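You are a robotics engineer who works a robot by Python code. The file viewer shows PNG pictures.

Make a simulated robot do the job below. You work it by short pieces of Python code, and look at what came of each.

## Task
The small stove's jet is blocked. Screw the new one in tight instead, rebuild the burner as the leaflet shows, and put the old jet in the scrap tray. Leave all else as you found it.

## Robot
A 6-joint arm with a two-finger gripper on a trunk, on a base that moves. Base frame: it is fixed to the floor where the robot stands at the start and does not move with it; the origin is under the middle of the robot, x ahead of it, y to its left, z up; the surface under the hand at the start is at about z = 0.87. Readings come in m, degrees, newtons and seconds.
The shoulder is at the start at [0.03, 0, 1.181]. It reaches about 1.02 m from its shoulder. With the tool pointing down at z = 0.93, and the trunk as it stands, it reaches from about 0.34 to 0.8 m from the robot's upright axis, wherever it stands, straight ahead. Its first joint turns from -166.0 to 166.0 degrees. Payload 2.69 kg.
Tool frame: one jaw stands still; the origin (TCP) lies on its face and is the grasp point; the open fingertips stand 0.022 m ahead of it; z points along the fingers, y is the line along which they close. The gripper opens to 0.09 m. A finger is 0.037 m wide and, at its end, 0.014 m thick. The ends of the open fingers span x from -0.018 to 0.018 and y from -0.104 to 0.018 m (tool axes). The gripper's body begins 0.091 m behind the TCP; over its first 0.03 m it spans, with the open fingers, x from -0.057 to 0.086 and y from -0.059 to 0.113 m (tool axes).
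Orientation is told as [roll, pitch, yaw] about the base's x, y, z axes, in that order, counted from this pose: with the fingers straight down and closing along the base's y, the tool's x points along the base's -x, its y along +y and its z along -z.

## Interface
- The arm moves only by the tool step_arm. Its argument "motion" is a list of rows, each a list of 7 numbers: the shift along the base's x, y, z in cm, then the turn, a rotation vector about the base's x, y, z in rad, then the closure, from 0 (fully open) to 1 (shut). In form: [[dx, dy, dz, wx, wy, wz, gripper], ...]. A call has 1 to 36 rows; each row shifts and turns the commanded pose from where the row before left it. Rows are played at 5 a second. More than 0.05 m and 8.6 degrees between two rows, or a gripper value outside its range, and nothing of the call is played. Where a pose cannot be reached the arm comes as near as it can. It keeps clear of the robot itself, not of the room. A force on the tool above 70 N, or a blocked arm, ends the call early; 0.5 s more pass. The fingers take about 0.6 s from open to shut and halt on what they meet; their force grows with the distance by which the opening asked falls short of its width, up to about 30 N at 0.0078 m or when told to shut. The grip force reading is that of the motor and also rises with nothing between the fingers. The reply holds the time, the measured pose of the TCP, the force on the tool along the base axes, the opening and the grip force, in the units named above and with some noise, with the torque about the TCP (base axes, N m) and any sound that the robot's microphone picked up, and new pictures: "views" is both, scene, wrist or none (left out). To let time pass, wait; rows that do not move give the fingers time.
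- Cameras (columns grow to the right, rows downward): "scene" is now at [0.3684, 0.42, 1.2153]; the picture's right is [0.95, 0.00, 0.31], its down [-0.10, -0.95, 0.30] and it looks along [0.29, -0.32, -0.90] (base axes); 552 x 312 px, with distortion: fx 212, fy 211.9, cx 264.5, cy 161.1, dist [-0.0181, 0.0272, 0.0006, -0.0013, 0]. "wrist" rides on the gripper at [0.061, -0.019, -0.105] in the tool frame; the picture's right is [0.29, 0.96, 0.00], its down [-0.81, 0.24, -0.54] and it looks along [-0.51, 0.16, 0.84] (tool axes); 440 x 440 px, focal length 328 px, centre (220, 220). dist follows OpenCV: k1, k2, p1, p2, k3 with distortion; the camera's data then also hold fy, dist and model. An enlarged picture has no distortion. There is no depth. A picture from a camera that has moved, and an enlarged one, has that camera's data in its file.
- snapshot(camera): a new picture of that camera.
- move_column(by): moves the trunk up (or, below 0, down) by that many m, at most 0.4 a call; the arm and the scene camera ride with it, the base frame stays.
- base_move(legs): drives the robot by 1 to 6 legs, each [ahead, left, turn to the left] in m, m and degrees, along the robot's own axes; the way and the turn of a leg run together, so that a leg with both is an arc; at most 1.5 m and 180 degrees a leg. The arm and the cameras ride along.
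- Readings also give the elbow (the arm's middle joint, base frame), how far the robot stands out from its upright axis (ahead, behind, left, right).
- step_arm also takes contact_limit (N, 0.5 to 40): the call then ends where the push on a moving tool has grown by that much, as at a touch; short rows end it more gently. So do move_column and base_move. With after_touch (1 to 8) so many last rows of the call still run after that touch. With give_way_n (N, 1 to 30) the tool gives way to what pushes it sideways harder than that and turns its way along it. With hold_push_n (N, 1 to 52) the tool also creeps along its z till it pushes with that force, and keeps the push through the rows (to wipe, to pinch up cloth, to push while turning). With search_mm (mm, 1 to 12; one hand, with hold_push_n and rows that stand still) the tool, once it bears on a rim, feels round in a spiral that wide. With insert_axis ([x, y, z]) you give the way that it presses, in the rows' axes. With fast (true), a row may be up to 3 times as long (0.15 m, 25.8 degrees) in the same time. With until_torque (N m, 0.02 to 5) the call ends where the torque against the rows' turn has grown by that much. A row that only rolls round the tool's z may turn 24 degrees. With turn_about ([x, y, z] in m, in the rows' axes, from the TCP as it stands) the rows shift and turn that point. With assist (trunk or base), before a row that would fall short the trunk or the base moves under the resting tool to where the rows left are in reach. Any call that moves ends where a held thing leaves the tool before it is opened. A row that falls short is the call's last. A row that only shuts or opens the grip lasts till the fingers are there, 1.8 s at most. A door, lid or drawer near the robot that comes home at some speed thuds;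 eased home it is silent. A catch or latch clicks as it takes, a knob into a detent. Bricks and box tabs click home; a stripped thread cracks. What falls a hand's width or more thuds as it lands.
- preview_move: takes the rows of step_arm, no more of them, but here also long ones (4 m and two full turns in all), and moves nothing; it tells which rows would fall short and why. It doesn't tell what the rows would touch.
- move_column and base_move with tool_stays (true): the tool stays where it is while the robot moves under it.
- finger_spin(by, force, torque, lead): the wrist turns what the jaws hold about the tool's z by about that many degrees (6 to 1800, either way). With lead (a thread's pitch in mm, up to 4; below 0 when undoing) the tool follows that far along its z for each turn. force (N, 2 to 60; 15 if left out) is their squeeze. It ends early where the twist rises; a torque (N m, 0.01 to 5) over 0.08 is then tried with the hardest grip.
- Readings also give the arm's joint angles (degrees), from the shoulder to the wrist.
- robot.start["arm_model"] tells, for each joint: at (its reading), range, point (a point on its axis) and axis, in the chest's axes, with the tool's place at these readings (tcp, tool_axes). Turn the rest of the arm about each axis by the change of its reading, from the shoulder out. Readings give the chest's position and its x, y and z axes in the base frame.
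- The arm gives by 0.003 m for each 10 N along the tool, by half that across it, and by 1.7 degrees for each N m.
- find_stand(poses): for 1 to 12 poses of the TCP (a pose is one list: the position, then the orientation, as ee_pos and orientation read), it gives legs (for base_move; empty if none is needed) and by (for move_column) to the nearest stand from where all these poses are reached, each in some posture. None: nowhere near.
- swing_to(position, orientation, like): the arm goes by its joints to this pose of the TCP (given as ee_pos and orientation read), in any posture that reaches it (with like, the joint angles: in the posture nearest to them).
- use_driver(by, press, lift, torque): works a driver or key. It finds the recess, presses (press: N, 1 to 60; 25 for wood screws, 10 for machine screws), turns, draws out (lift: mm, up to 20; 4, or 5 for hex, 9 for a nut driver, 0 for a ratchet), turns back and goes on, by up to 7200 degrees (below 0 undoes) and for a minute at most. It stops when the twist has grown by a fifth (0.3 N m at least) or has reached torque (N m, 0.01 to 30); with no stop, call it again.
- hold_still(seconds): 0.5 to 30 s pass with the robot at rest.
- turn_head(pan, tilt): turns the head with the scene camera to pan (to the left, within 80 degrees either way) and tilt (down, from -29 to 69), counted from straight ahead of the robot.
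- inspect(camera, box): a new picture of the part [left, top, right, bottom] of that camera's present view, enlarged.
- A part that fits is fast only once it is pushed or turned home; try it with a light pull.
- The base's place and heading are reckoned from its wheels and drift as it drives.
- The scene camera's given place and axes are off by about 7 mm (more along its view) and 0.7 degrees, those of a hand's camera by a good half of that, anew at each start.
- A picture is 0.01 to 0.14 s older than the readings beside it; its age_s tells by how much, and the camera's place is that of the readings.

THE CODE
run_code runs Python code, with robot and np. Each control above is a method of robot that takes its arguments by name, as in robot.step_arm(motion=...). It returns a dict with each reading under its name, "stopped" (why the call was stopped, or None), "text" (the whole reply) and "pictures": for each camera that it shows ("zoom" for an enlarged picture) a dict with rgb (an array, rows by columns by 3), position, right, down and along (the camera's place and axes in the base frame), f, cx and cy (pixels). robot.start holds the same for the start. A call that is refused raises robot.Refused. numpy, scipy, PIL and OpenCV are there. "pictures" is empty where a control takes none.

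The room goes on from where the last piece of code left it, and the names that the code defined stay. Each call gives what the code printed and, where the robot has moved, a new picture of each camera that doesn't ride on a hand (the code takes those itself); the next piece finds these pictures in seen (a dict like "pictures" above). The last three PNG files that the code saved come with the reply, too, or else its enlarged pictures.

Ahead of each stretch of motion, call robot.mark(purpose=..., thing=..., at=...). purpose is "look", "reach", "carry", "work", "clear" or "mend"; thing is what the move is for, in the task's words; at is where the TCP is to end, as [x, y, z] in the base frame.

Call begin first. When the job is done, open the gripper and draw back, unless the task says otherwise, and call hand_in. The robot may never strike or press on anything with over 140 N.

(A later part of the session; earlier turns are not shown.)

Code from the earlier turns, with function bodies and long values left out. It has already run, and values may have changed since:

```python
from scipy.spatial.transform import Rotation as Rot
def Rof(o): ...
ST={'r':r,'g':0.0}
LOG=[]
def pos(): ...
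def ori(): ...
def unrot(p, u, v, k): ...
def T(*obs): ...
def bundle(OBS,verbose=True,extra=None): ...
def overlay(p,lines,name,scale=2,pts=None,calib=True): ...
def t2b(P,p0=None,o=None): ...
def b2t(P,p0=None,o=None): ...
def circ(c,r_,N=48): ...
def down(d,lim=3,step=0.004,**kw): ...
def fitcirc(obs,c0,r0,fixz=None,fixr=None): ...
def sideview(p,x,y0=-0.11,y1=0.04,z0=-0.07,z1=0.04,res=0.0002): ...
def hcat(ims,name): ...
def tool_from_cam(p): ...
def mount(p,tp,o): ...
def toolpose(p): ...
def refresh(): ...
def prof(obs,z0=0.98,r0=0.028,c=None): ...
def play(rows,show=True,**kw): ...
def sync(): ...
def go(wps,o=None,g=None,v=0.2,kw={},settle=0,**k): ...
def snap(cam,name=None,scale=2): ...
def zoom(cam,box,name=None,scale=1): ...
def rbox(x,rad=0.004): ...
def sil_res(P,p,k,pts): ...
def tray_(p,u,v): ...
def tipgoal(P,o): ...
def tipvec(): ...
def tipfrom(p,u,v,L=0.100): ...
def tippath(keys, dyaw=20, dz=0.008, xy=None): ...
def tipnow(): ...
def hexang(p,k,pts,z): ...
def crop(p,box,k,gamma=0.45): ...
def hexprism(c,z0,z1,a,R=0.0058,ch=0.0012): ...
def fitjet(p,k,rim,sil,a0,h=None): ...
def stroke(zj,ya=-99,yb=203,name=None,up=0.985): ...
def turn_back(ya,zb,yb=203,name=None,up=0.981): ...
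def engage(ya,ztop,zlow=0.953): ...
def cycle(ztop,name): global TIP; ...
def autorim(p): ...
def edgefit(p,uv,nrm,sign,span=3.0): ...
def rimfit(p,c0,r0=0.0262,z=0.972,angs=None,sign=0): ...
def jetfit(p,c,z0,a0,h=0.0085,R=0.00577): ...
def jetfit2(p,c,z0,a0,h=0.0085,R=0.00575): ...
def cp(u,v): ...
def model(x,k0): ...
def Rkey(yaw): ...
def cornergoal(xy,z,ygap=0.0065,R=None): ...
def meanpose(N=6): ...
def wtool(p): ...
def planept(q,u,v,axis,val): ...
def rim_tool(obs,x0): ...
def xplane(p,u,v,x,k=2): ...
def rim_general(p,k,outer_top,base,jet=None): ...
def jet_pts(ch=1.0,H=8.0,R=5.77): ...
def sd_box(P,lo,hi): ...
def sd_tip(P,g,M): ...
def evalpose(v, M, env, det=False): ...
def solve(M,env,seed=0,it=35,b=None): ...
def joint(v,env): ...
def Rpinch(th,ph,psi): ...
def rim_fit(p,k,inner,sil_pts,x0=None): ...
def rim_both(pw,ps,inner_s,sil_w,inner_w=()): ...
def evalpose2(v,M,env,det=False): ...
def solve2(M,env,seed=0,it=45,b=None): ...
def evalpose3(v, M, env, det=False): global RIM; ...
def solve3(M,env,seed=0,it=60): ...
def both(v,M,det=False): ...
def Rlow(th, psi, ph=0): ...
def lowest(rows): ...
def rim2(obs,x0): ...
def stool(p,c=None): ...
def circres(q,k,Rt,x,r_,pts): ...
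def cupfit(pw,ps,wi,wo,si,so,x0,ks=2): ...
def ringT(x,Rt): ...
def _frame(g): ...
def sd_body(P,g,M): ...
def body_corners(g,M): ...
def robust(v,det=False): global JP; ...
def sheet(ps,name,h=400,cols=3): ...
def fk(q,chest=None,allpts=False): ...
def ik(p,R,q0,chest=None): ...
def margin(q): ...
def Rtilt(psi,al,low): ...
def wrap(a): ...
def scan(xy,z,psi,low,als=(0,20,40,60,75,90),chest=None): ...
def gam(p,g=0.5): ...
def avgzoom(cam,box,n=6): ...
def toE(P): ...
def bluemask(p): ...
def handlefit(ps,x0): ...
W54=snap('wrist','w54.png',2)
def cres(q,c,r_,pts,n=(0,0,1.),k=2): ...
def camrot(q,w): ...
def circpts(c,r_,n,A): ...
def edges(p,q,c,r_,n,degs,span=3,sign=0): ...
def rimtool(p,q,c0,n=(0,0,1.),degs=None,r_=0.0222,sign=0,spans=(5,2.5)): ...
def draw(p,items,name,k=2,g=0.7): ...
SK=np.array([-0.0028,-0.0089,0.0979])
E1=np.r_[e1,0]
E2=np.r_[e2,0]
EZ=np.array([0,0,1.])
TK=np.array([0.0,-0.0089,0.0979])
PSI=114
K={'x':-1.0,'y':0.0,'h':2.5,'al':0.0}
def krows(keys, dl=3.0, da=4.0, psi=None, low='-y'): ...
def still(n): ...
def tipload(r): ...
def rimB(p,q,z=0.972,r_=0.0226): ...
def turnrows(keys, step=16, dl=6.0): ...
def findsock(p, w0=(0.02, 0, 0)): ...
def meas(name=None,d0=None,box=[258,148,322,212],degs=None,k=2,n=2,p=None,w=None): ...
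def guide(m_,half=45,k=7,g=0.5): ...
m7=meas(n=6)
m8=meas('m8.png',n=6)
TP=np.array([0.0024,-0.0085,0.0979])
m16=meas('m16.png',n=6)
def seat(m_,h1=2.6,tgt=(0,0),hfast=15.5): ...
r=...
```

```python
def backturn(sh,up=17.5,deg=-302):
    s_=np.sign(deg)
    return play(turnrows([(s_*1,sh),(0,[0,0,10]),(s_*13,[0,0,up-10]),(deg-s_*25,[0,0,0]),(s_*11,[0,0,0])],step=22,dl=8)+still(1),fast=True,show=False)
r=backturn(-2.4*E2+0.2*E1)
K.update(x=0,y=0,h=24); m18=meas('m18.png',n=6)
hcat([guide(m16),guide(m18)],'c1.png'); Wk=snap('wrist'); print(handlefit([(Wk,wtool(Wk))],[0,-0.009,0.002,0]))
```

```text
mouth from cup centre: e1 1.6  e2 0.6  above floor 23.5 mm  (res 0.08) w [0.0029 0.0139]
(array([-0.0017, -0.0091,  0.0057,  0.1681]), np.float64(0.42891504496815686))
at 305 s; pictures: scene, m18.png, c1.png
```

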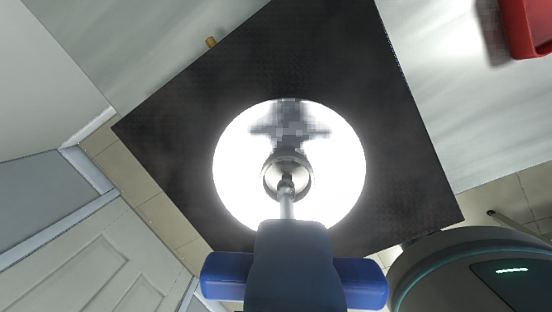

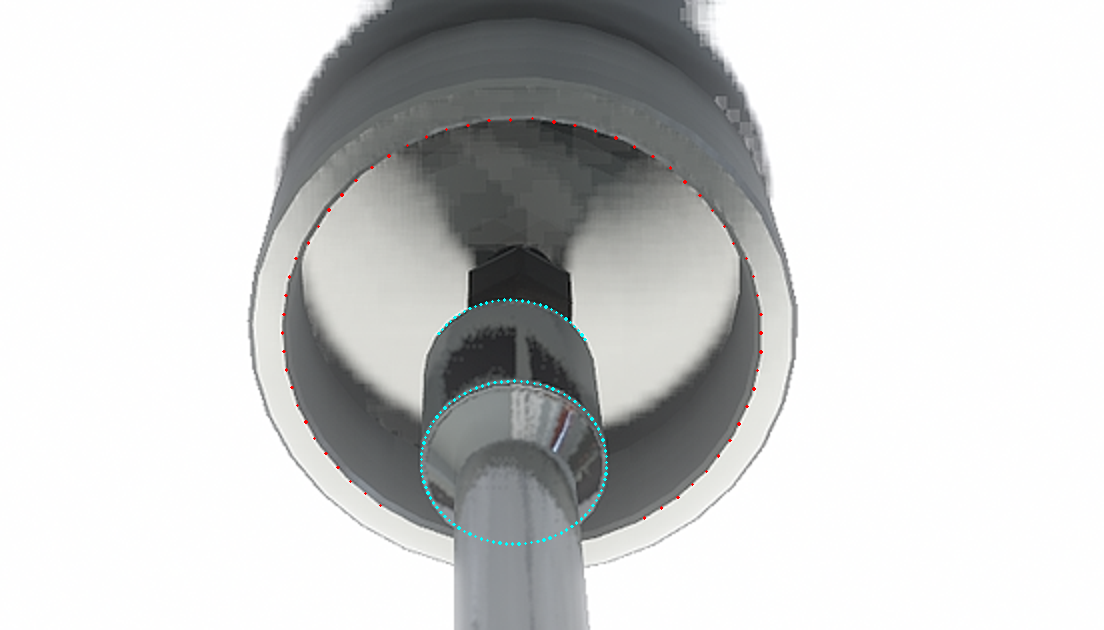

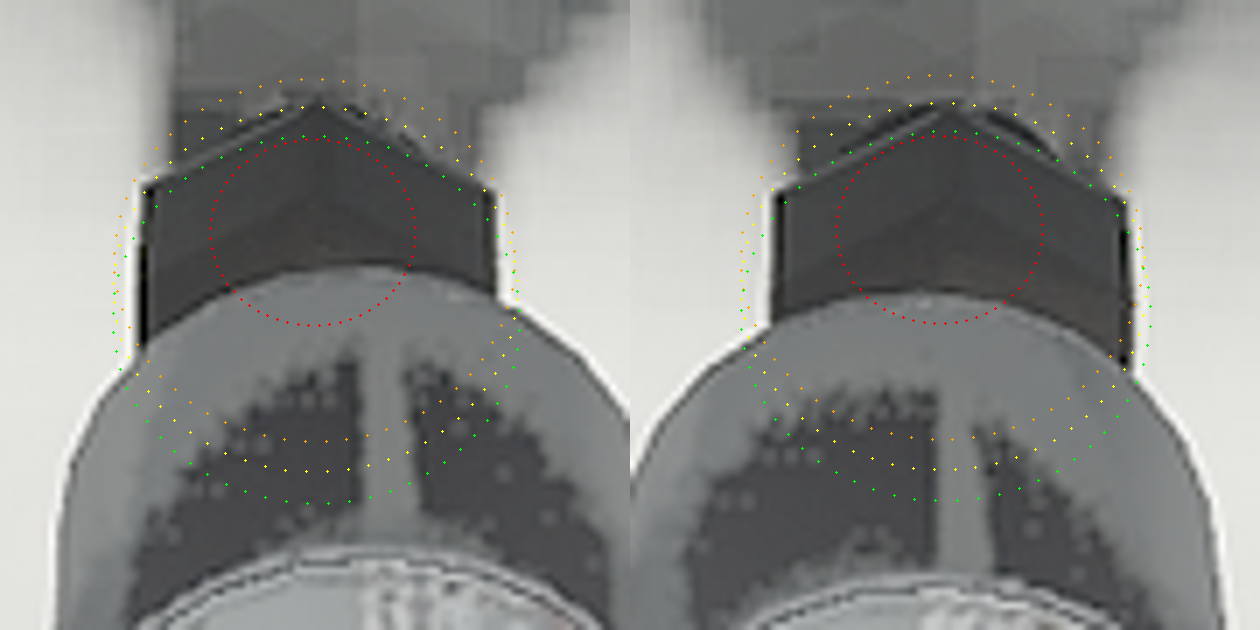

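```python
def updkey():
    global SK,TK,TP
    Wk=snap('wrist'); x,_=handlefit([(Wk,wtool(Wk))],[0,-0.009,0.004,0]); z=0.0939+x[2]
    SK=np.array([SK[0],SK[1],z]); TK=np.array([TK[0],TK[1],z]); TP=np.array([TP[0],TP[1],z]); print('handle',x.round(4))
updkey(); m18=meas(p=m18); TP[0]=0.0028
r=seat(m18,h1=2.8,hfast=16)
assert not r['stopped']
r=play(turnrows([(8,[0,0,0]),(250,[0,0,0.6]),(36,1.8*E2+[0,0,0.5]),(8,[0,0,1.2]),(0,[0,0,2.0])],step=16,dl=1.3)+still(2),fast=True,until_torque=0.9); print(tipload(r))
m19=meas('m19.png',d0=0.002*E2-0.007*EZ)
```

```text
handle [-0.0016 -0.0091  0.0057  0.1739]
mouth from cup centre: e1 1.0  e2 0.8  above floor 22.2 mm  (res 0.08) w [0.0067 0.0135]
seat: went down 12.0 of 13.2 [-0.2, -0.1, -0.8] tip side load (e1,e2,z) -0.1 0.1 0.0 None
t: 312.1 | ee_pos: [0.4129, 0.3461, 1.0618] | orientation: [0.2, 0.2, -157.0] | wrist_force: [0.9, -1.1, -1.4] | wrist_torque: [-0.13, -0.2, -0.01] | finger_gap: 0.0167 | finger_force: 29.8 | joint angles: [-42.3, 25.8, 0.0, 107.3, -0.4, 46.6, -160.3]
   > mean force: [2.3, -1.56, -1.12]
   > joints allow a turn about the tool's z of: [330.0, -10.0]
tip side load (e1,e2,z) 1.3 -2.0 -0.2
mouth from cup centre: e1 -0.2  e2 -0.6  above floor 8.9 mm  (res 0.08) w [0.0081 0.0188]
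at 312 s; pictures: scene, m19.png
```

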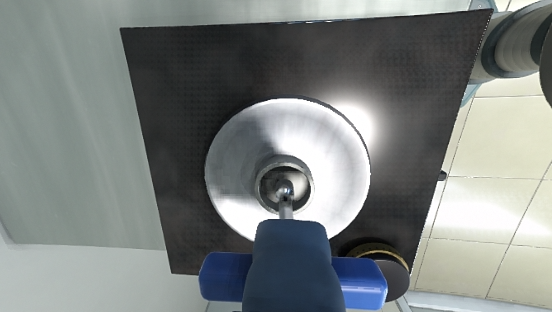

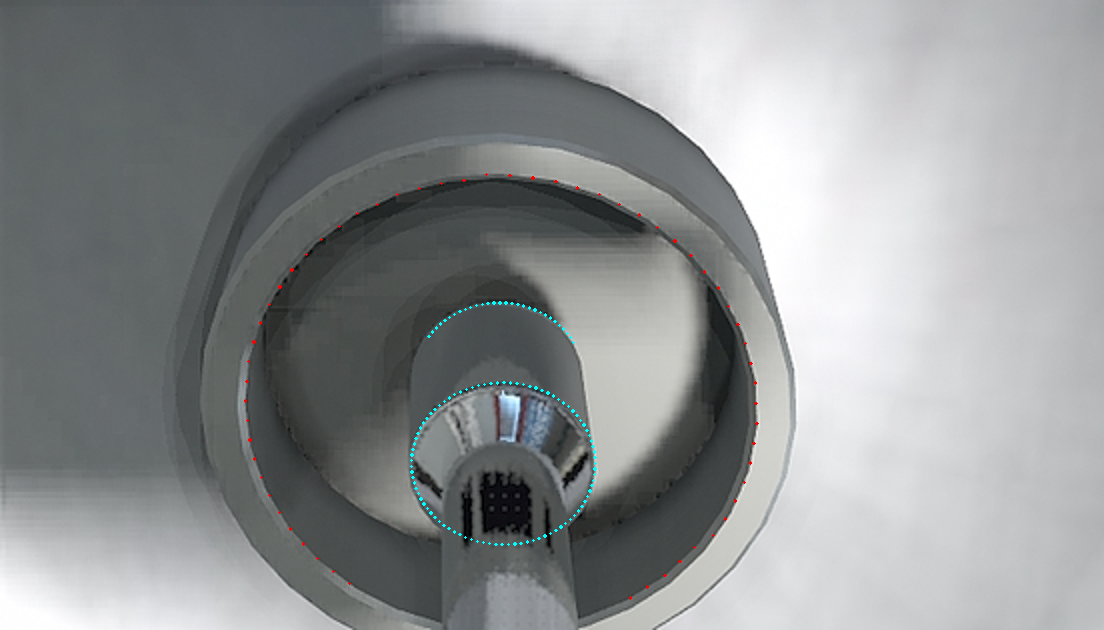

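```python
TP[0]=0.0036
r=backturn(-1.5*E2+1.0*E1)
K.update(x=0,y=0,h=24); updkey(); m20=meas('m20.png',n=6)
hcat([guide(m18),guide(m20)],'c1.png')
```

```text
handle [-0.0151 -0.0049  0.0768  1.1074]
mouth from cup centre: e1 3.7  e2 1.8  above floor 23.4 mm  (res 0.21) w [0.0364 0.0115]
at 316 s; pictures: scene, m20.png, c1.png
```

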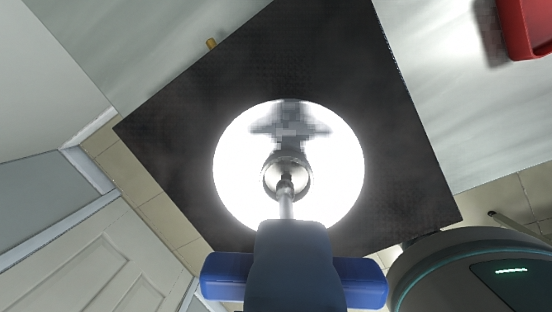

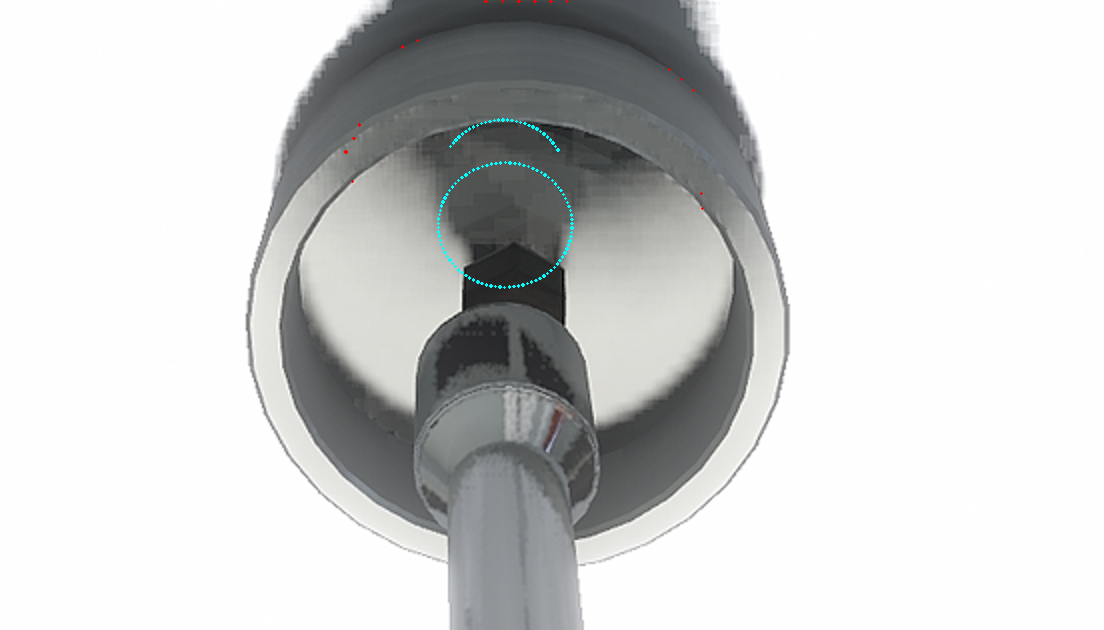

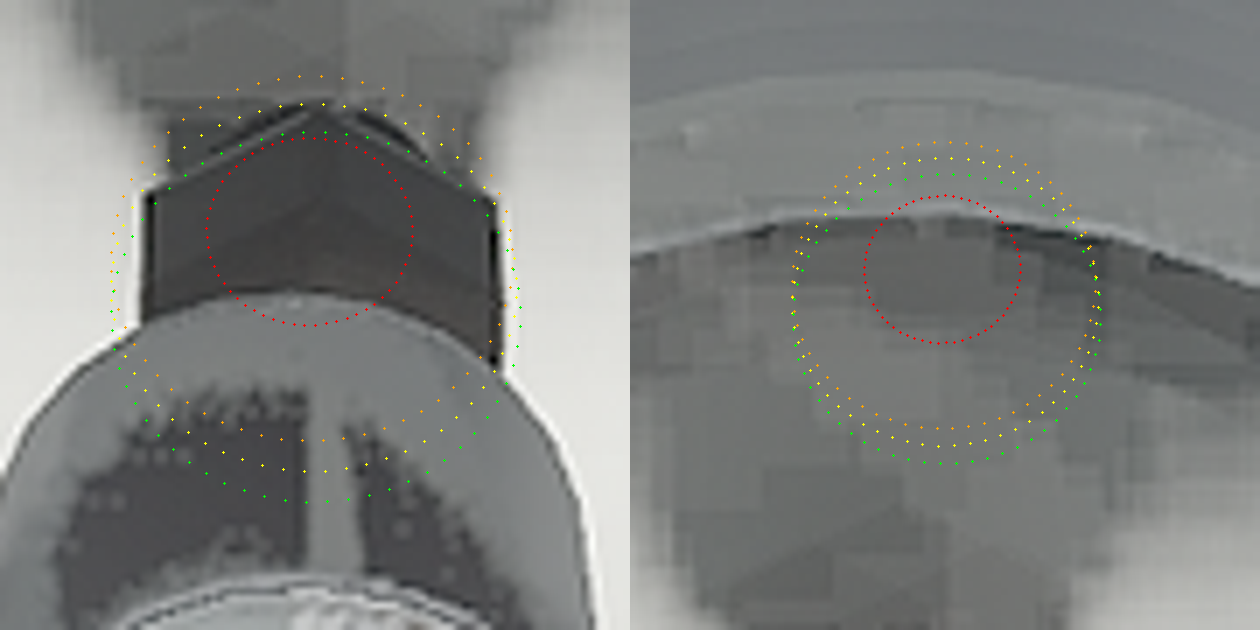

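```python
SK[2]=TK[2]=TP[2]=0.0996
m20=meas('m20.png',p=m20,w=findsock(m20,(0.007,0.015,0)))
hcat([guide(m18),guide(m20)],'c1.png')
```

```text
mouth from cup centre: e1 1.8  e2 0.8  above floor 23.9 mm  (res 0.08) w [0.0075 0.0179]
at 316 s; pictures: m20.png, c1.png
```

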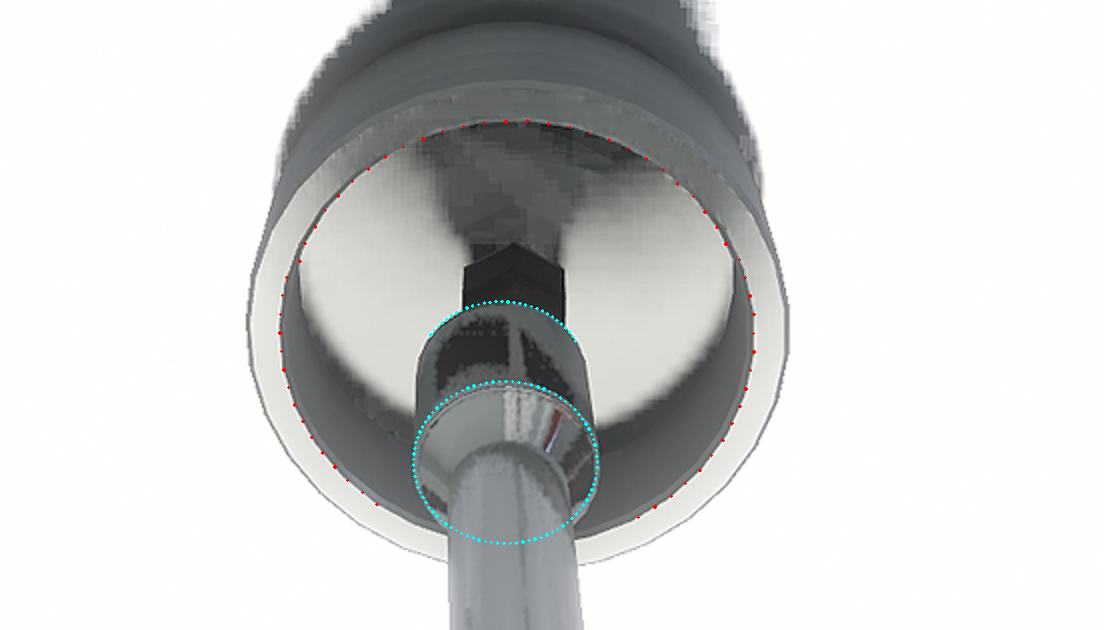

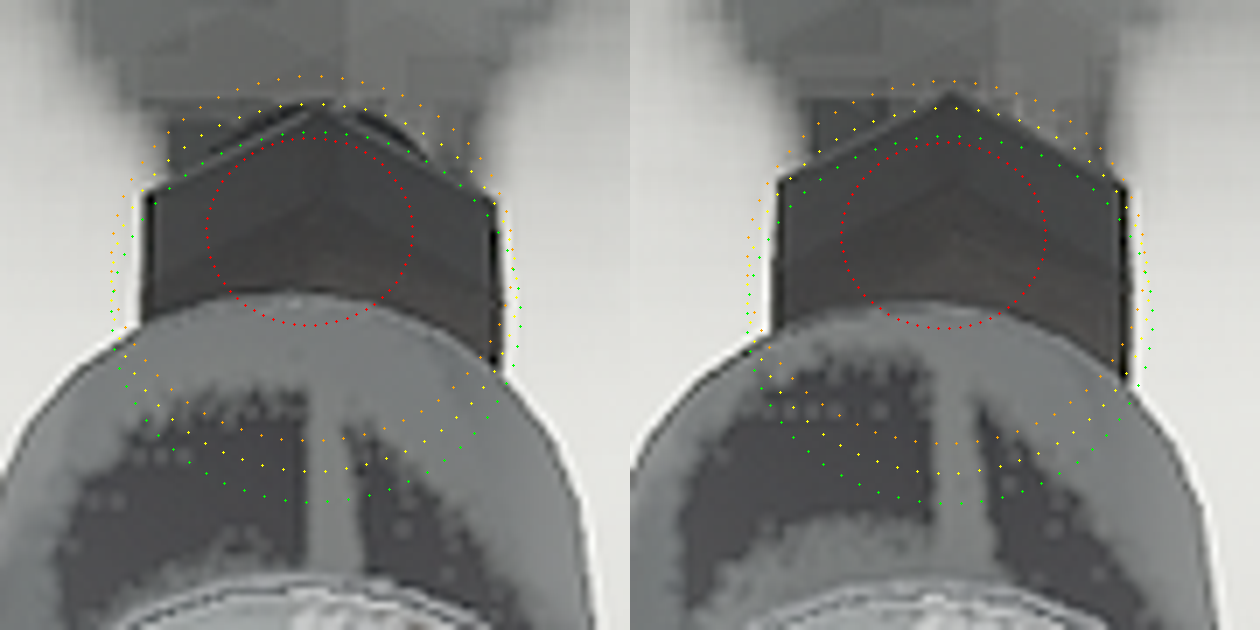

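```python
robot.mark(purpose='reach',thing='old jet, with the socket',at=[0.414,0.3625,1.058])
TK[0]=TP[0]=0.0040
r=play(turnrows([(10,[0,0,0]),(103,-1.0*E1-1.0*E2+[0,0,-1]),(10,[0,0,0])],step=21)+still(1),fast=True)
K.update(x=0,y=0,h=23); p=avgzoom('scene',[258,148,322,212],6); m21=meas('m21.png',p=p,w=findsock(p,(0.01,0.015,0)))
hcat([guide(m8),guide(m21)],'c1.png')
```

```text
t: 318.0 | ee_pos: [0.416, 0.3632, 1.0802] | orientation: [-0.1, 0.2, 23.9] | wrist_force: [0.3, -0.3, -0.4] | wrist_torque: [0.0, -0.02, -0.04] | finger_gap: 0.0167 | finger_force: 29.6 | joint angles: [-43.4, 26.0, 0.0, 103.7, 0.0, 50.5, 19.6]
   > joints allow a turn about the tool's z of: [150.0, -190.0]
mouth from cup centre: e1 -0.1  e2 1.0  above floor 22.9 mm  (res 0.09) w [0.0119 0.0146]
at 318 s; pictures: scene, m21.png, c1.png
```

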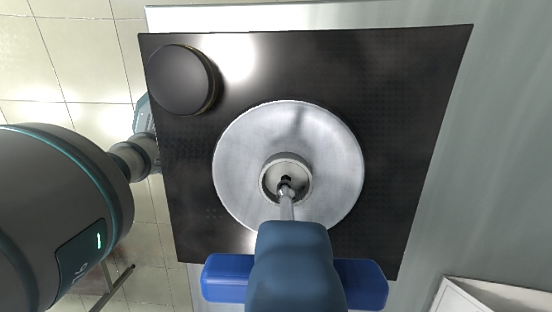

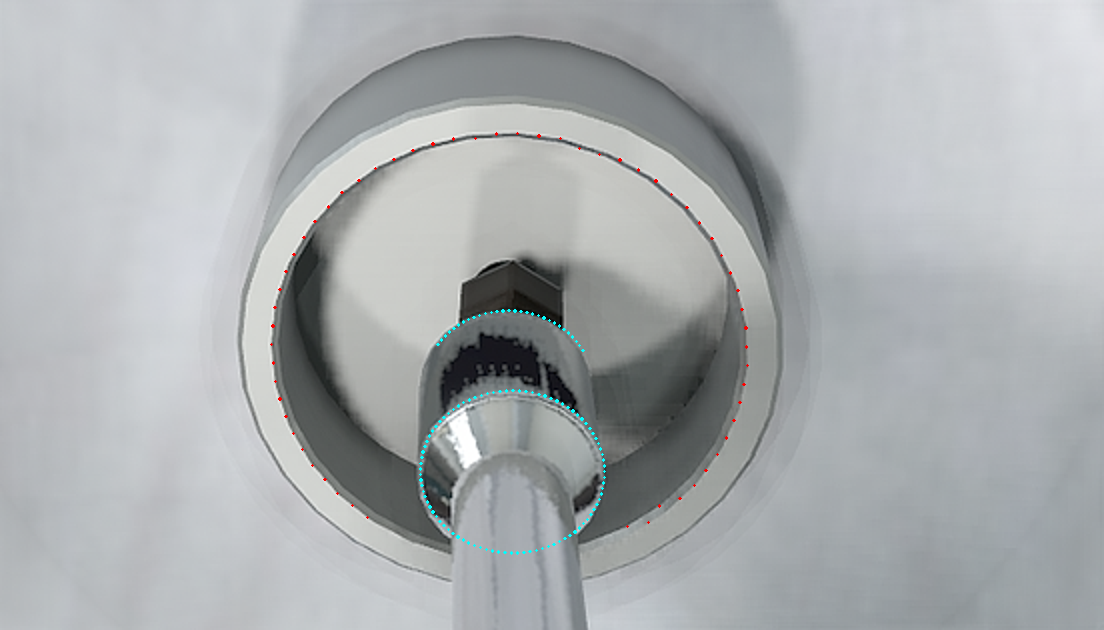

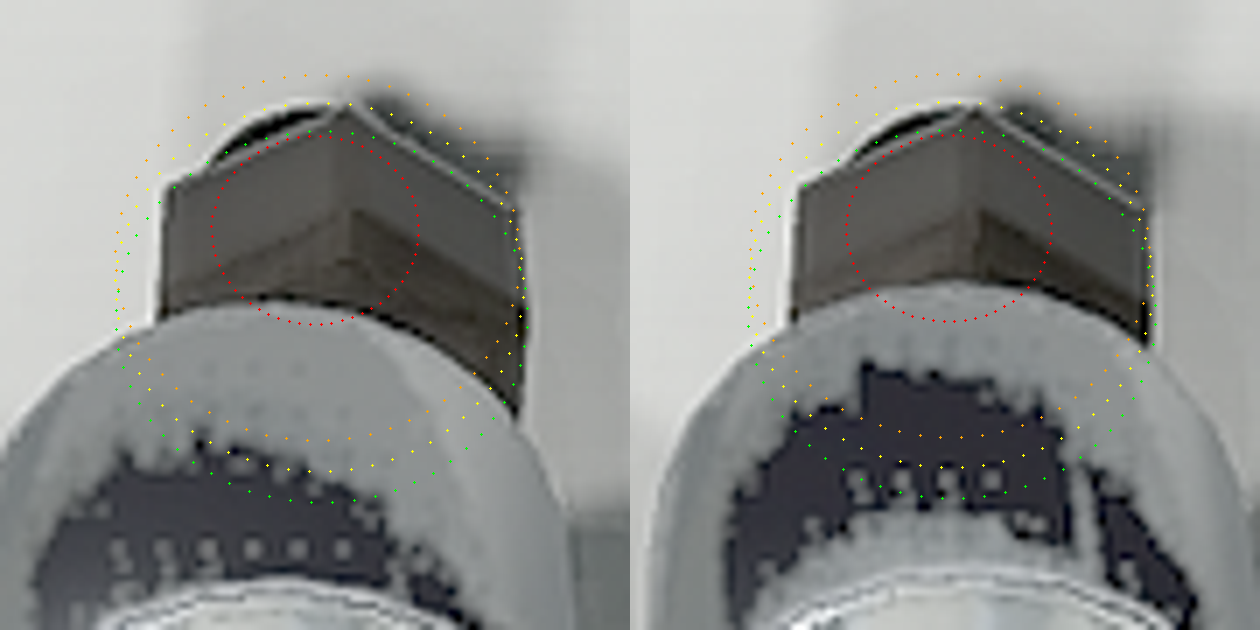

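```python
def krows2(keys,dl=3.0,da=4.0,ds=12,psi=None):
    # keys: (x, h, tilt, y, spin about the key's own axis, counted from the scooping pose)
    psi=PSI if psi is None else psi
    s=np.array([np.cos(np.radians(psi)),np.sin(np.radians(psi)),0]); t=np.cross(s,EZ)
    def pose(v):
        R=Rtilt(psi,v[2],'-y')@Rot.from_euler('z',-v[4],degrees=True).as_matrix(); return (s*v[0]+EZ*v[1]+t*v[3])/1000-R@TK,R
    v0=np.array([K['x'],K['h'],K['al'],K['y'],K.get('sp',0)]); p,R=pose(v0); rows=[]
    for k_ in keys:
        v1=np.array(k_,float)
        N=max(1,int(np.ceil(max(np.linalg.norm((v1-v0)[[0,1,3]])/dl,abs(v1[2]-v0[2])/da,abs(v1[4]-v0[4])/ds)-1e-6)))
        for i in range(1,N+1):
            pn,Rn=pose(v0+(v1-v0)*i/N); rows.append([*((pn-p)*100),*Rot.from_matrix(Rn@R.T).as_rotvec(),ST['g']]); p,R=pn,Rn
        v0=v1
    K.update(x=v0[0],h=v0[1],al=v0[2],y=v0[3],sp=v0[4]); return rows
def meas2(name=None,d0=None,n=2,**kw):
    p=avgzoom('scene',kw.pop('box',[254,146,318,210]),n); return meas(name,d0,p=p,w=findsock(p,(0.012,0.016,0)),**kw)
TK[1]=-0.0085
K.update(x=0.5,y=-0.1,h=22.3,al=0,sp=0)
r=play(krows2([(-0.2,16.5,0,0.4,-63)],ds=16)+still(1),fast=True,show=False); m22=meas2('m22.png'); print(ori())
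```

```text
mouth from cup centre: e1 3.7  e2 -0.3  above floor 19.2 mm  (res 0.07) w [0.0097 0.016 ]
[ -0.0932   0.1159 -38.8532]
at 319 s; pictures: scene, m22.png
```

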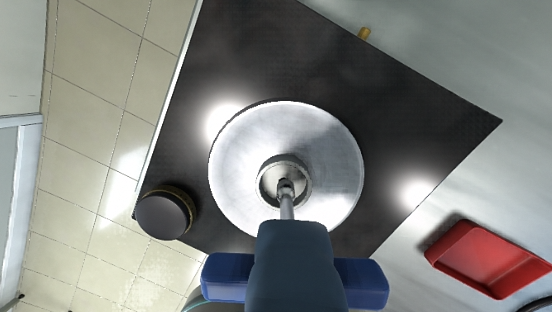

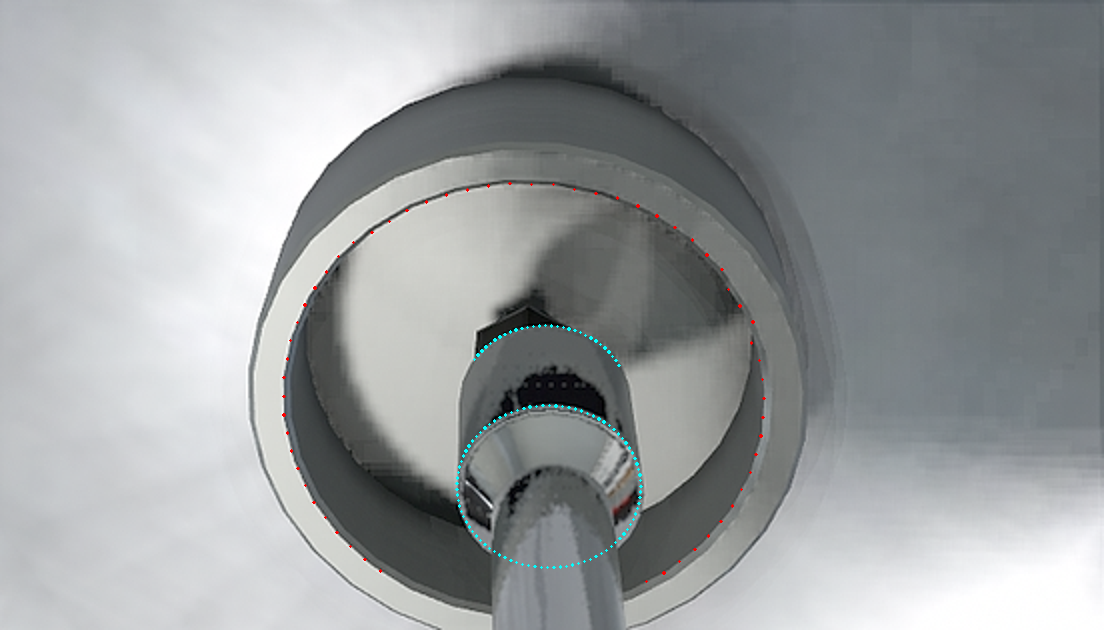

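```python
K.update(x=-0.5,y=3.25,h=18.5)
play(krows2([(-0.3,16,0,0.2,-63)],dl=2.5)+still(1),show=False); m23=meas2()
d=m23['d']-0.0005*Rof(m23['o'])[:,1]; K.update(x=d@E2*1000,y=d@E1*1000,h=d[2]*1000+13.3)
r=play(krows2([(-0.3,13.5,0,0.5,-63),(-0.3,2.0,0,0.5,-63)],dl=4.0),contact_limit=4.5); print(tipload(r)); m24=meas2()
assert not r['stopped'] and m24['d'][2]*1000+14<5
robot.mark(purpose='work',thing='old jet: turn and lever it out of its hole',at=[0.425,0.338,1.06])
r=play(krows2([(0,2.0,0,0,-50),(1.5,2.2,4,0,-25),(3.2,2.6,14,0,0)],dl=1.5,da=2.5,ds=9)+still(3),until_torque=0.5); print(tipload(r)); m25=meas2('m25.png')
```

```text
mouth from cup centre: e1 0.1  e2 0.3  above floor 16.3 mm  (res 0.07) w [0.0101 0.0155]
t: 321.5 | ee_pos: [0.4229, 0.3578, 1.0585] | orientation: [0.0, 0.2, -38.9] | wrist_force: [-0.9, 0.9, -0.7] | wrist_torque: [0.0, 0.07, 0.02] | finger_gap: 0.0167 | finger_force: 29.6 | joint angles: [-42.2, 27.8, 0.0, 104.6, 0.2, 47.5, 80.9]
   > joints allow a turn about the tool's z of: [90.0, -250.0]
tip side load (e1,e2,z) -0.6 0.3 0.1
mouth from cup centre: e1 0.8  e2 -0.7  above floor 3.6 mm  (res 0.07) w [0.0115 0.015 ]
t: 324.0 | ee_pos: [0.4225, 0.3421, 1.0579] | orientation: [13.6, -0.2, 24.0] | wrist_force: [1.8, -1.5, 1.3] | wrist_torque: [-0.16, -0.14, -0.01] | finger_gap: 0.0167 | finger_force: 29.6 | joint angles: [-35.1, 25.7, 0.0, 109.6, 19.6, 43.4, -3.2]
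   > mean force: [1.7, -1.24, 1.08]
   > joints allow a turn about the tool's z of: [170.0, -170.0]
tip side load (e1,e2,z) 0.6 -2.0 -0.3
mouth from cup centre: e1 0.1  e2 1.6  above floor 2.1 mm  (res 0.04) w [0.019  0.0133]
at 324 s; pictures: scene, m25.png
```

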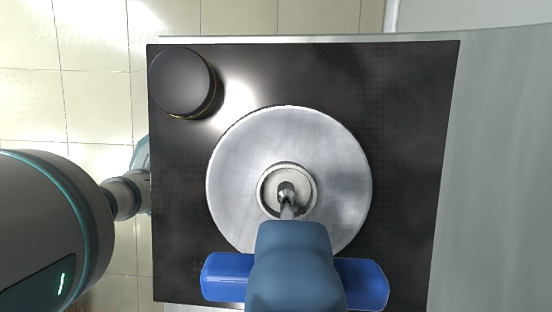

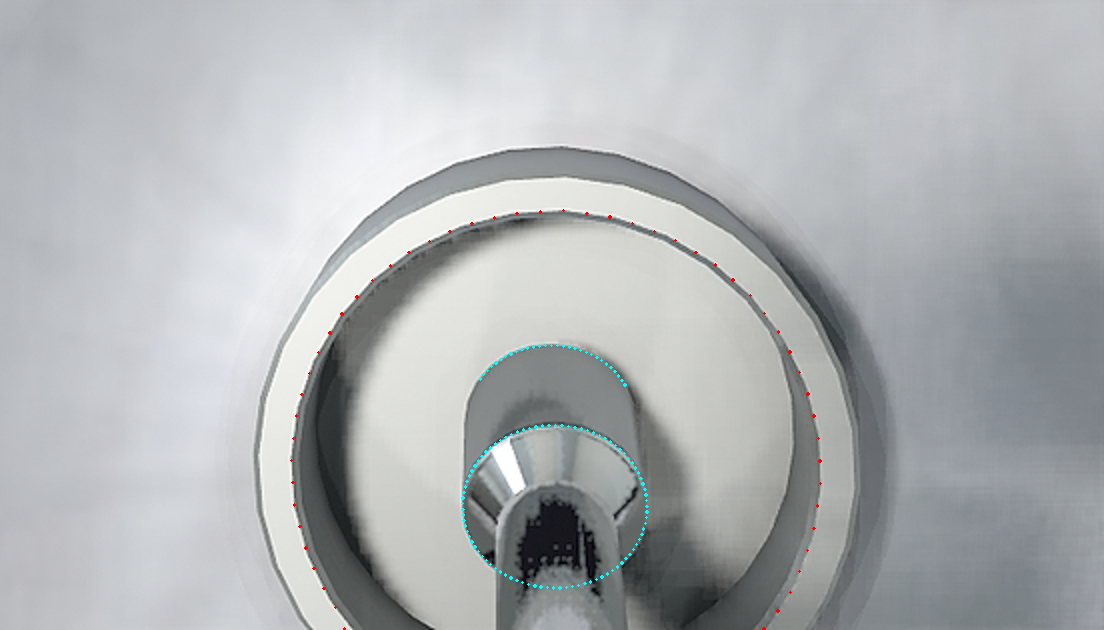

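```python
r=play(krows2([(3.4,4.6,16,0.3,0),(3.8,7.0,17,0.3,0)],dl=1.2,da=2.5)+still(3),until_torque=0.5); print(tipload(r)); m26=meas2('m26.png')
```

```text
t: 325.7 | ee_pos: [0.4249, 0.3381, 1.0614] | orientation: [16.7, 0.2, 24.0] | wrist_force: [-0.8, 0.5, -1.2] | wrist_torque: [-0.1, 0.02, 0.03] | finger_gap: 0.0167 | finger_force: 29.5 | joint angles: [-33.1, 25.7, 0.0, 109.9, 24.1, 44.4, -8.2]
   > mean force: [-0.13, 0.25, -2.81]
   > joints allow a turn about the tool's z of: [180.0, -160.0]
tip side load (e1,e2,z) -0.6 -0.8 -0.1
mouth from cup centre: e1 0.0  e2 1.5  above floor 6.0 mm  (res 0.04) w [0.0227 0.0133]
at 326 s; pictures: scene, m26.png
```

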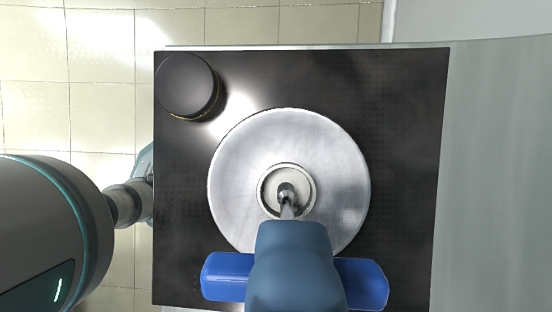

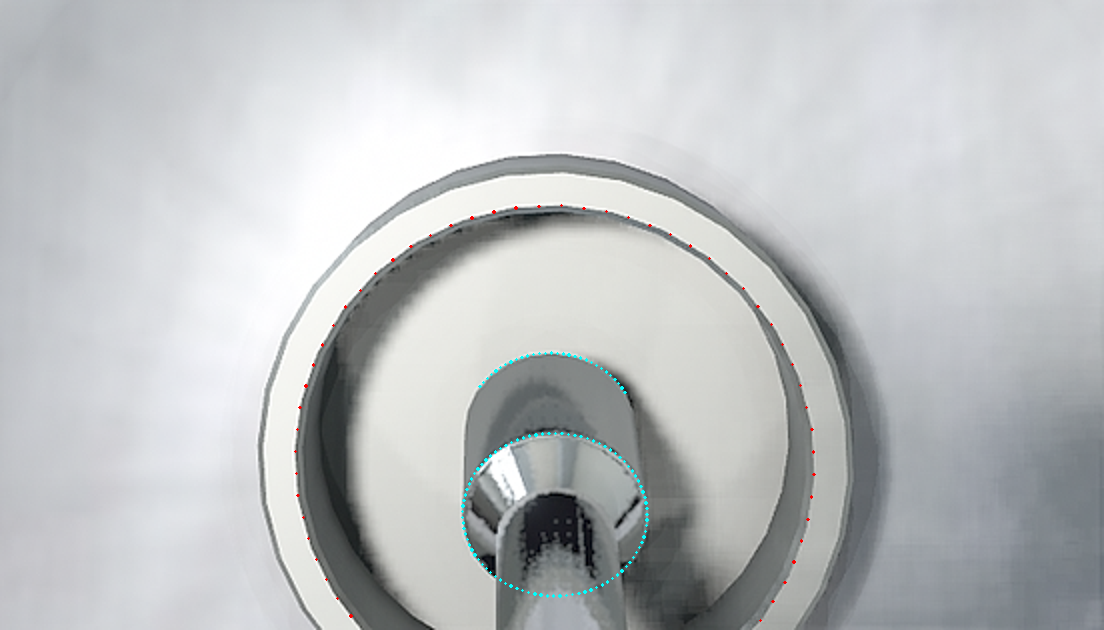

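```python
def krows3(keys,dl=3.0,da=4.0,dp=8):
    # keys: (x, h, tilt, y, heading of the lean), about the cup's axis
    def pose(v):
        s=np.array([np.cos(np.radians(v[4])),np.sin(np.radians(v[4])),0]); t=np.cross(s,EZ)
        R=Rtilt(v[4],v[2],'-y'); return (s*v[0]+EZ*v[1]+t*v[3])/1000-R@TK,R
    v0=np.array([K['x'],K['h'],K['al'],K['y'],K.get('psi',114)]); p,R=pose(v0); rows=[]
    for k_ in keys:
        v1=np.array(k_,float)
        N=max(1,int(np.ceil(max(np.linalg.norm((v1-v0)[[0,1,3]])/dl,abs(v1[2]-v0[2])/da,abs(v1[4]-v0[4])/dp)-1e-6)))
        for i in range(1,N+1):
            pn,Rn=pose(v0+(v1-v0)*i/N); rows.append([*((pn-p)*100),*Rot.from_matrix(Rn@R.T).as_rotvec(),ST['g']]); p,R=pn,Rn
        v0=v1
    K.update(x=v0[0],h=v0[1],al=v0[2],y=v0[3],psi=v0[4]); return rows
def rowsq(rows):
    q=np.array(ST['r']['joint angles']); p,R=fk(q); out=[]
    for w in rows:
        p=p+np.array(w[:3])/100; R=Rot.from_rotvec(w[3:6]).as_matrix()@R; q,e=ik(p,R,q); out.append(q)
    return np.array(out)
K0=dict(K); rows=krows3([(3.6,3.6,17,0.3,114),(3.6,3.6,19,0.3,114),(3.6,6.2,19,0.3,120),(3.6,8.0,19,0.3,264)],dl=1.8,dp=7.5); Q_=rowsq(rows); print(len(rows)); print(Q_[::3].round(),Q_[-1].round()); K.update(K0); K['psi']=114
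```

```text
25
[[ -33.   26.    0.  110.   24.   44.   -8.]
 [ -32.   27.    0.  109.   27.   46.  -14.]
 [ -32.   30.    0.  104.   23.   53.  -27.]
 [ -34.   33.    0.   97.   18.   61.  -43.]
 [ -36.   37.    0.   91.   13.   68.  -58.]
 [ -39.   39.    0.   87.    7.   72.  -73.]
 [ -43.   39.    0.   86.    1.   74.  -88.]
 [ -46.   38.    0.   87.   -5.   72. -104.]
 [ -49.   36.    0.   91.  -11.   68. -119.]] [ -49.   36.    0.   91.  -11.   68. -119.]
at 326 s; pictures: none, as the robot has not moved
```

```python
def rep(r):
    R=Rof(r['orientation']); 
    import re
    mf=[l for l in r['text'].split('\n') if l.startswith('mean force')]
    F=np.array(eval(mf[0].split(':')[1])) if mf else np.array(r['wrist_force']); s=np.array([np.cos(np.radians(K['psi'])),np.sin(np.radians(K['psi'])),0]); t=np.cross(s,EZ)
    T_=np.array(r['wrist_torque']); print('force along lean %.1f side %.1f up %.1f | torque about side %.2f, lean %.2f, z %.2f'%(F@s,F@t,F[2]+0.9,T_@t,T_@s,T_[2]))
r=play(krows3([(3.6,3.6,17,0.3,114),(3.6,3.6,19,0.3,114),(3.6,6.4,19,0.3,120),(3.6,7.2,19,0.3,189)],dl=1.8,dp=7.5)+still(3),until_torque=0.6); rep(r)
def dbel():
    s=np.array([np.cos(np.radians(K['psi'])),np.sin(np.radians(K['psi'])),0]); return (s*min(K['x'],2)+(K['h']-15)*EZ)/1000
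m27=meas2('m27.png',d0=dbel())
```

```text
t: 330.6 | ee_pos: [0.4343, 0.3589, 1.0594] | orientation: [18.4, 0.2, 99.1] | wrist_force: [1.2, -0.4, -1.7] | wrist_torque: [-0.02, -0.36, 0.06] | finger_gap: 0.0167 | finger_force: 30.0 | joint angles: [-37.9, 37.3, 0.0, 89.3, 9.2, 69.8, -65.7]
   > mean force: [2.34, -0.67, -1.91]
   > joints allow a turn about the tool's z of: [230.0, -100.0]
force along lean -2.2 side -1.0 up -1.0 | torque about side -0.35, lean 0.08, z 0.06
mouth from cup centre: e1 -1.6  e2 0.5  above floor 6.5 mm  (res 0.04) w [0.026  0.0153]
at 331 s; pictures: scene, m27.png
```

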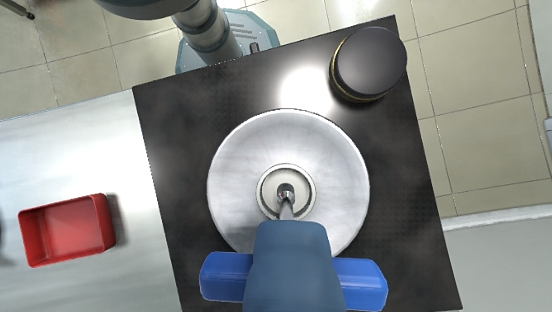

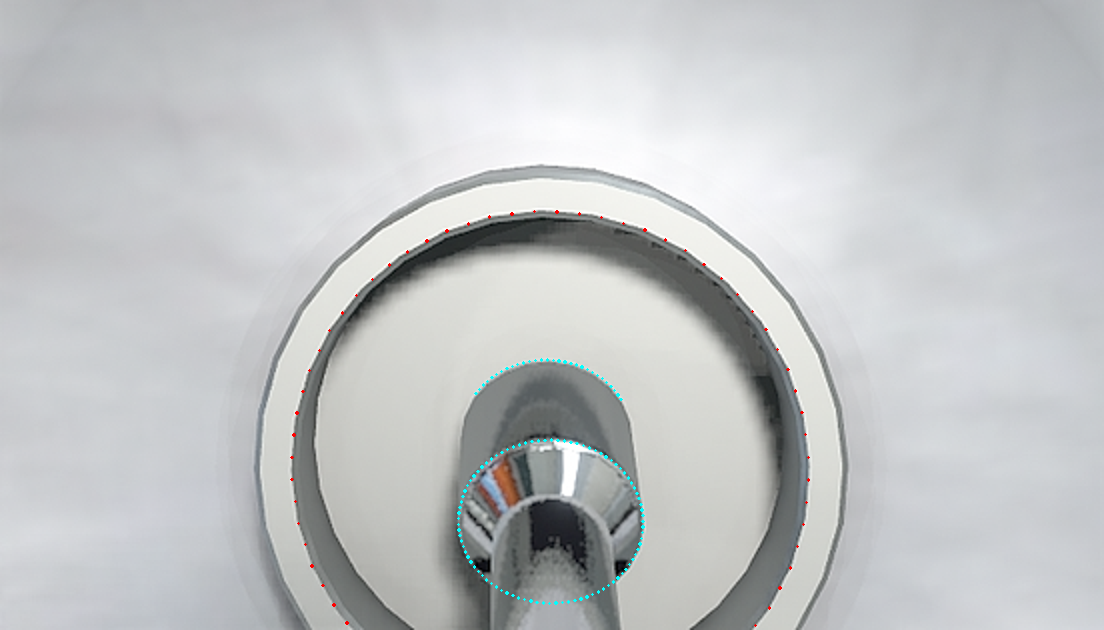

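```python
r=play(krows3([(2.6,8.0,19.5,0.0,200),(2.6,8.6,19.5,0.0,304)],dl=1.8,dp=7.5)+still(3),until_torque=0.6); rep(r)
m28=meas2('m28.png',d0=dbel()-0.001*EZ)
```

```text
t: 334.5 | ee_pos: [0.398, 0.3696, 1.0601] | orientation: [19.2, 0.2, -145.7] | wrist_force: [2.4, 1.2, -1.7] | wrist_torque: [0.18, -0.16, 0.08] | finger_gap: 0.0172 | finger_force: 29.7 | joint angles: [-53.4, 29.8, 0.0, 103.2, -22.5, 55.2, -146.5]
   > mean force: [1.98, 1.04, -1.9]
   > joints allow a turn about the tool's z of: [320.0, -20.0]
force along lean 0.2 side -2.2 up -1.0 | torque about side -0.06, lean 0.23, z 0.08
mouth from cup centre: e1 0.6  e2 -1.7  above floor 9.3 mm  (res 0.07) w [0.0205 0.0209]
at 335 s; pictures: scene, m28.png
```

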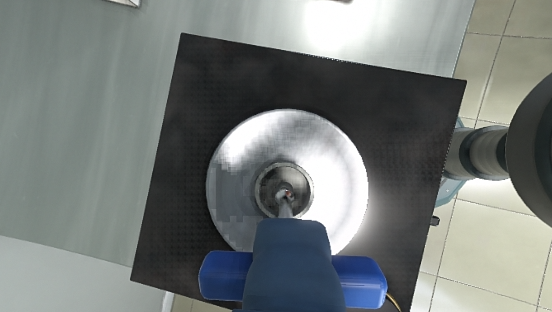

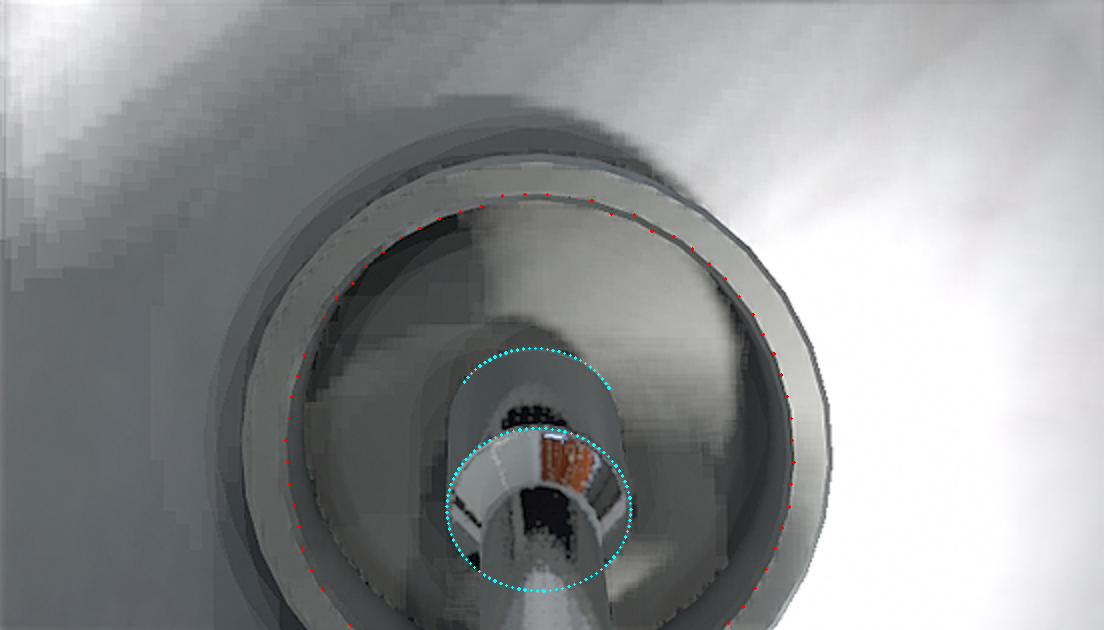

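```python
robot.mark(purpose='work',thing='old jet: unscrew, turn back for the next stroke',at=[0.423,0.353,1.08])
r=play(krows3([(1.0,8.0,4,-1.4,304),(0.6,12,0,-1.4,304),(0.6,23,0,-1.4,304)],dl=6,da=5.2)+still(1),show=False)
K.update(x=0,y=0,h=23,al=0); m29=meas2(d0=[0,0,0.009],n=6)
TP[0]=TK[0]=0.0046
r=play(turnrows([(-11,[0,0,0]),(-158,[0,0,0]),(-11,[0,0,0])],step=23)+still(1),fast=True,show=False); m30=meas2(d0=[0,0,0.009],n=6); print(ori())
hcat([guide(m29,g=0.4),guide(m30)],'c1.png')
```

```text
mouth from cup centre: e1 0.3  e2 -1.1  above floor 23.5 mm  (res 0.09) w [0.0158 0.0223]
mouth from cup centre: e1 1.3  e2 -0.3  above floor 23.9 mm  (res 0.05) w [0.0195 0.0199]
[-0.2025  0.3358 33.9085]
at 339 s; pictures: scene, c1.png
```

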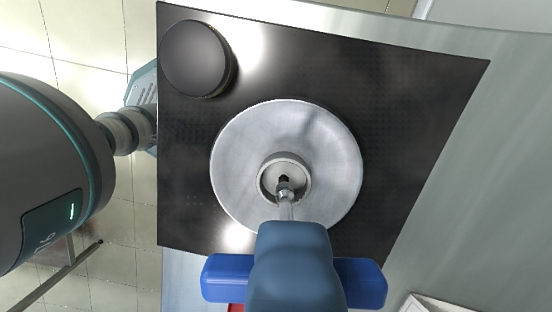

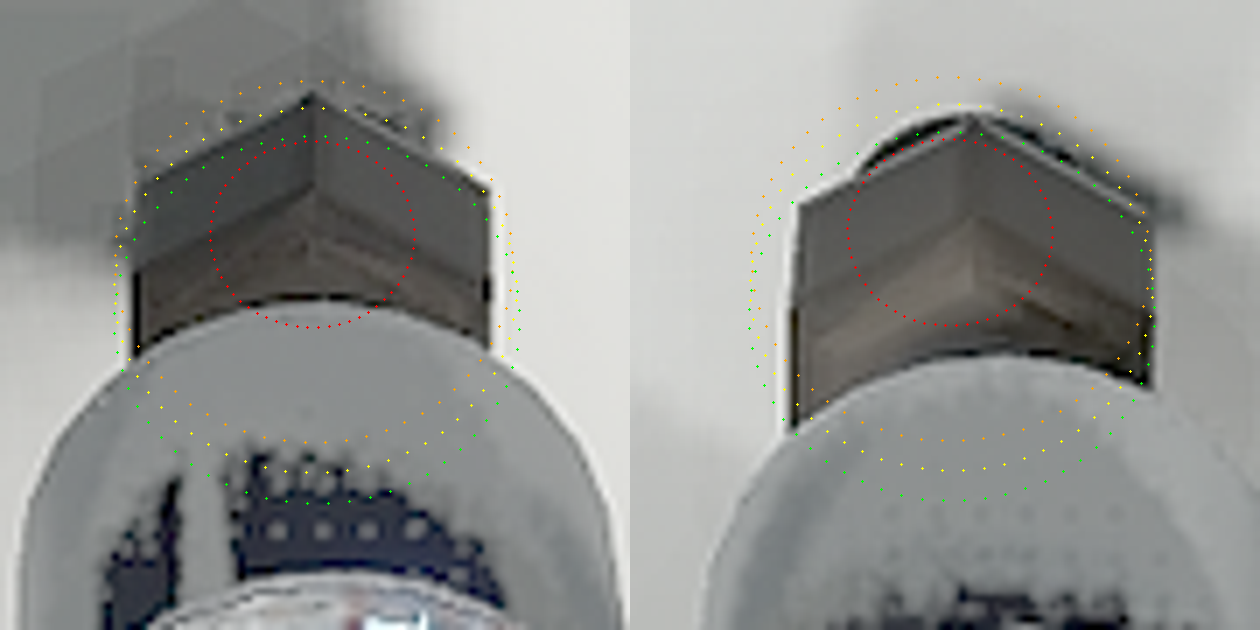

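```python
Wk=snap('wrist','wk.png',2); print(handlefit([(Wk,wtool(Wk))],[0,-0.009,0.004,0])); Sk=snap('scene'); 
hcat([crop(W54,[130,80,290,320],3,0.7),crop(Wk,[130,80,290,320],3,0.7),crop(Sk,[190,150,400,312],3,0.7)],'c1.png'); print(ST['r']['finger_gap'])
```

```text
(array([-0.0015, -0.0086,  0.0063, -0.2466]), np.float64(1.9576556545079535))
0.0168
at 339 s; pictures: wk.png, c1.png
```

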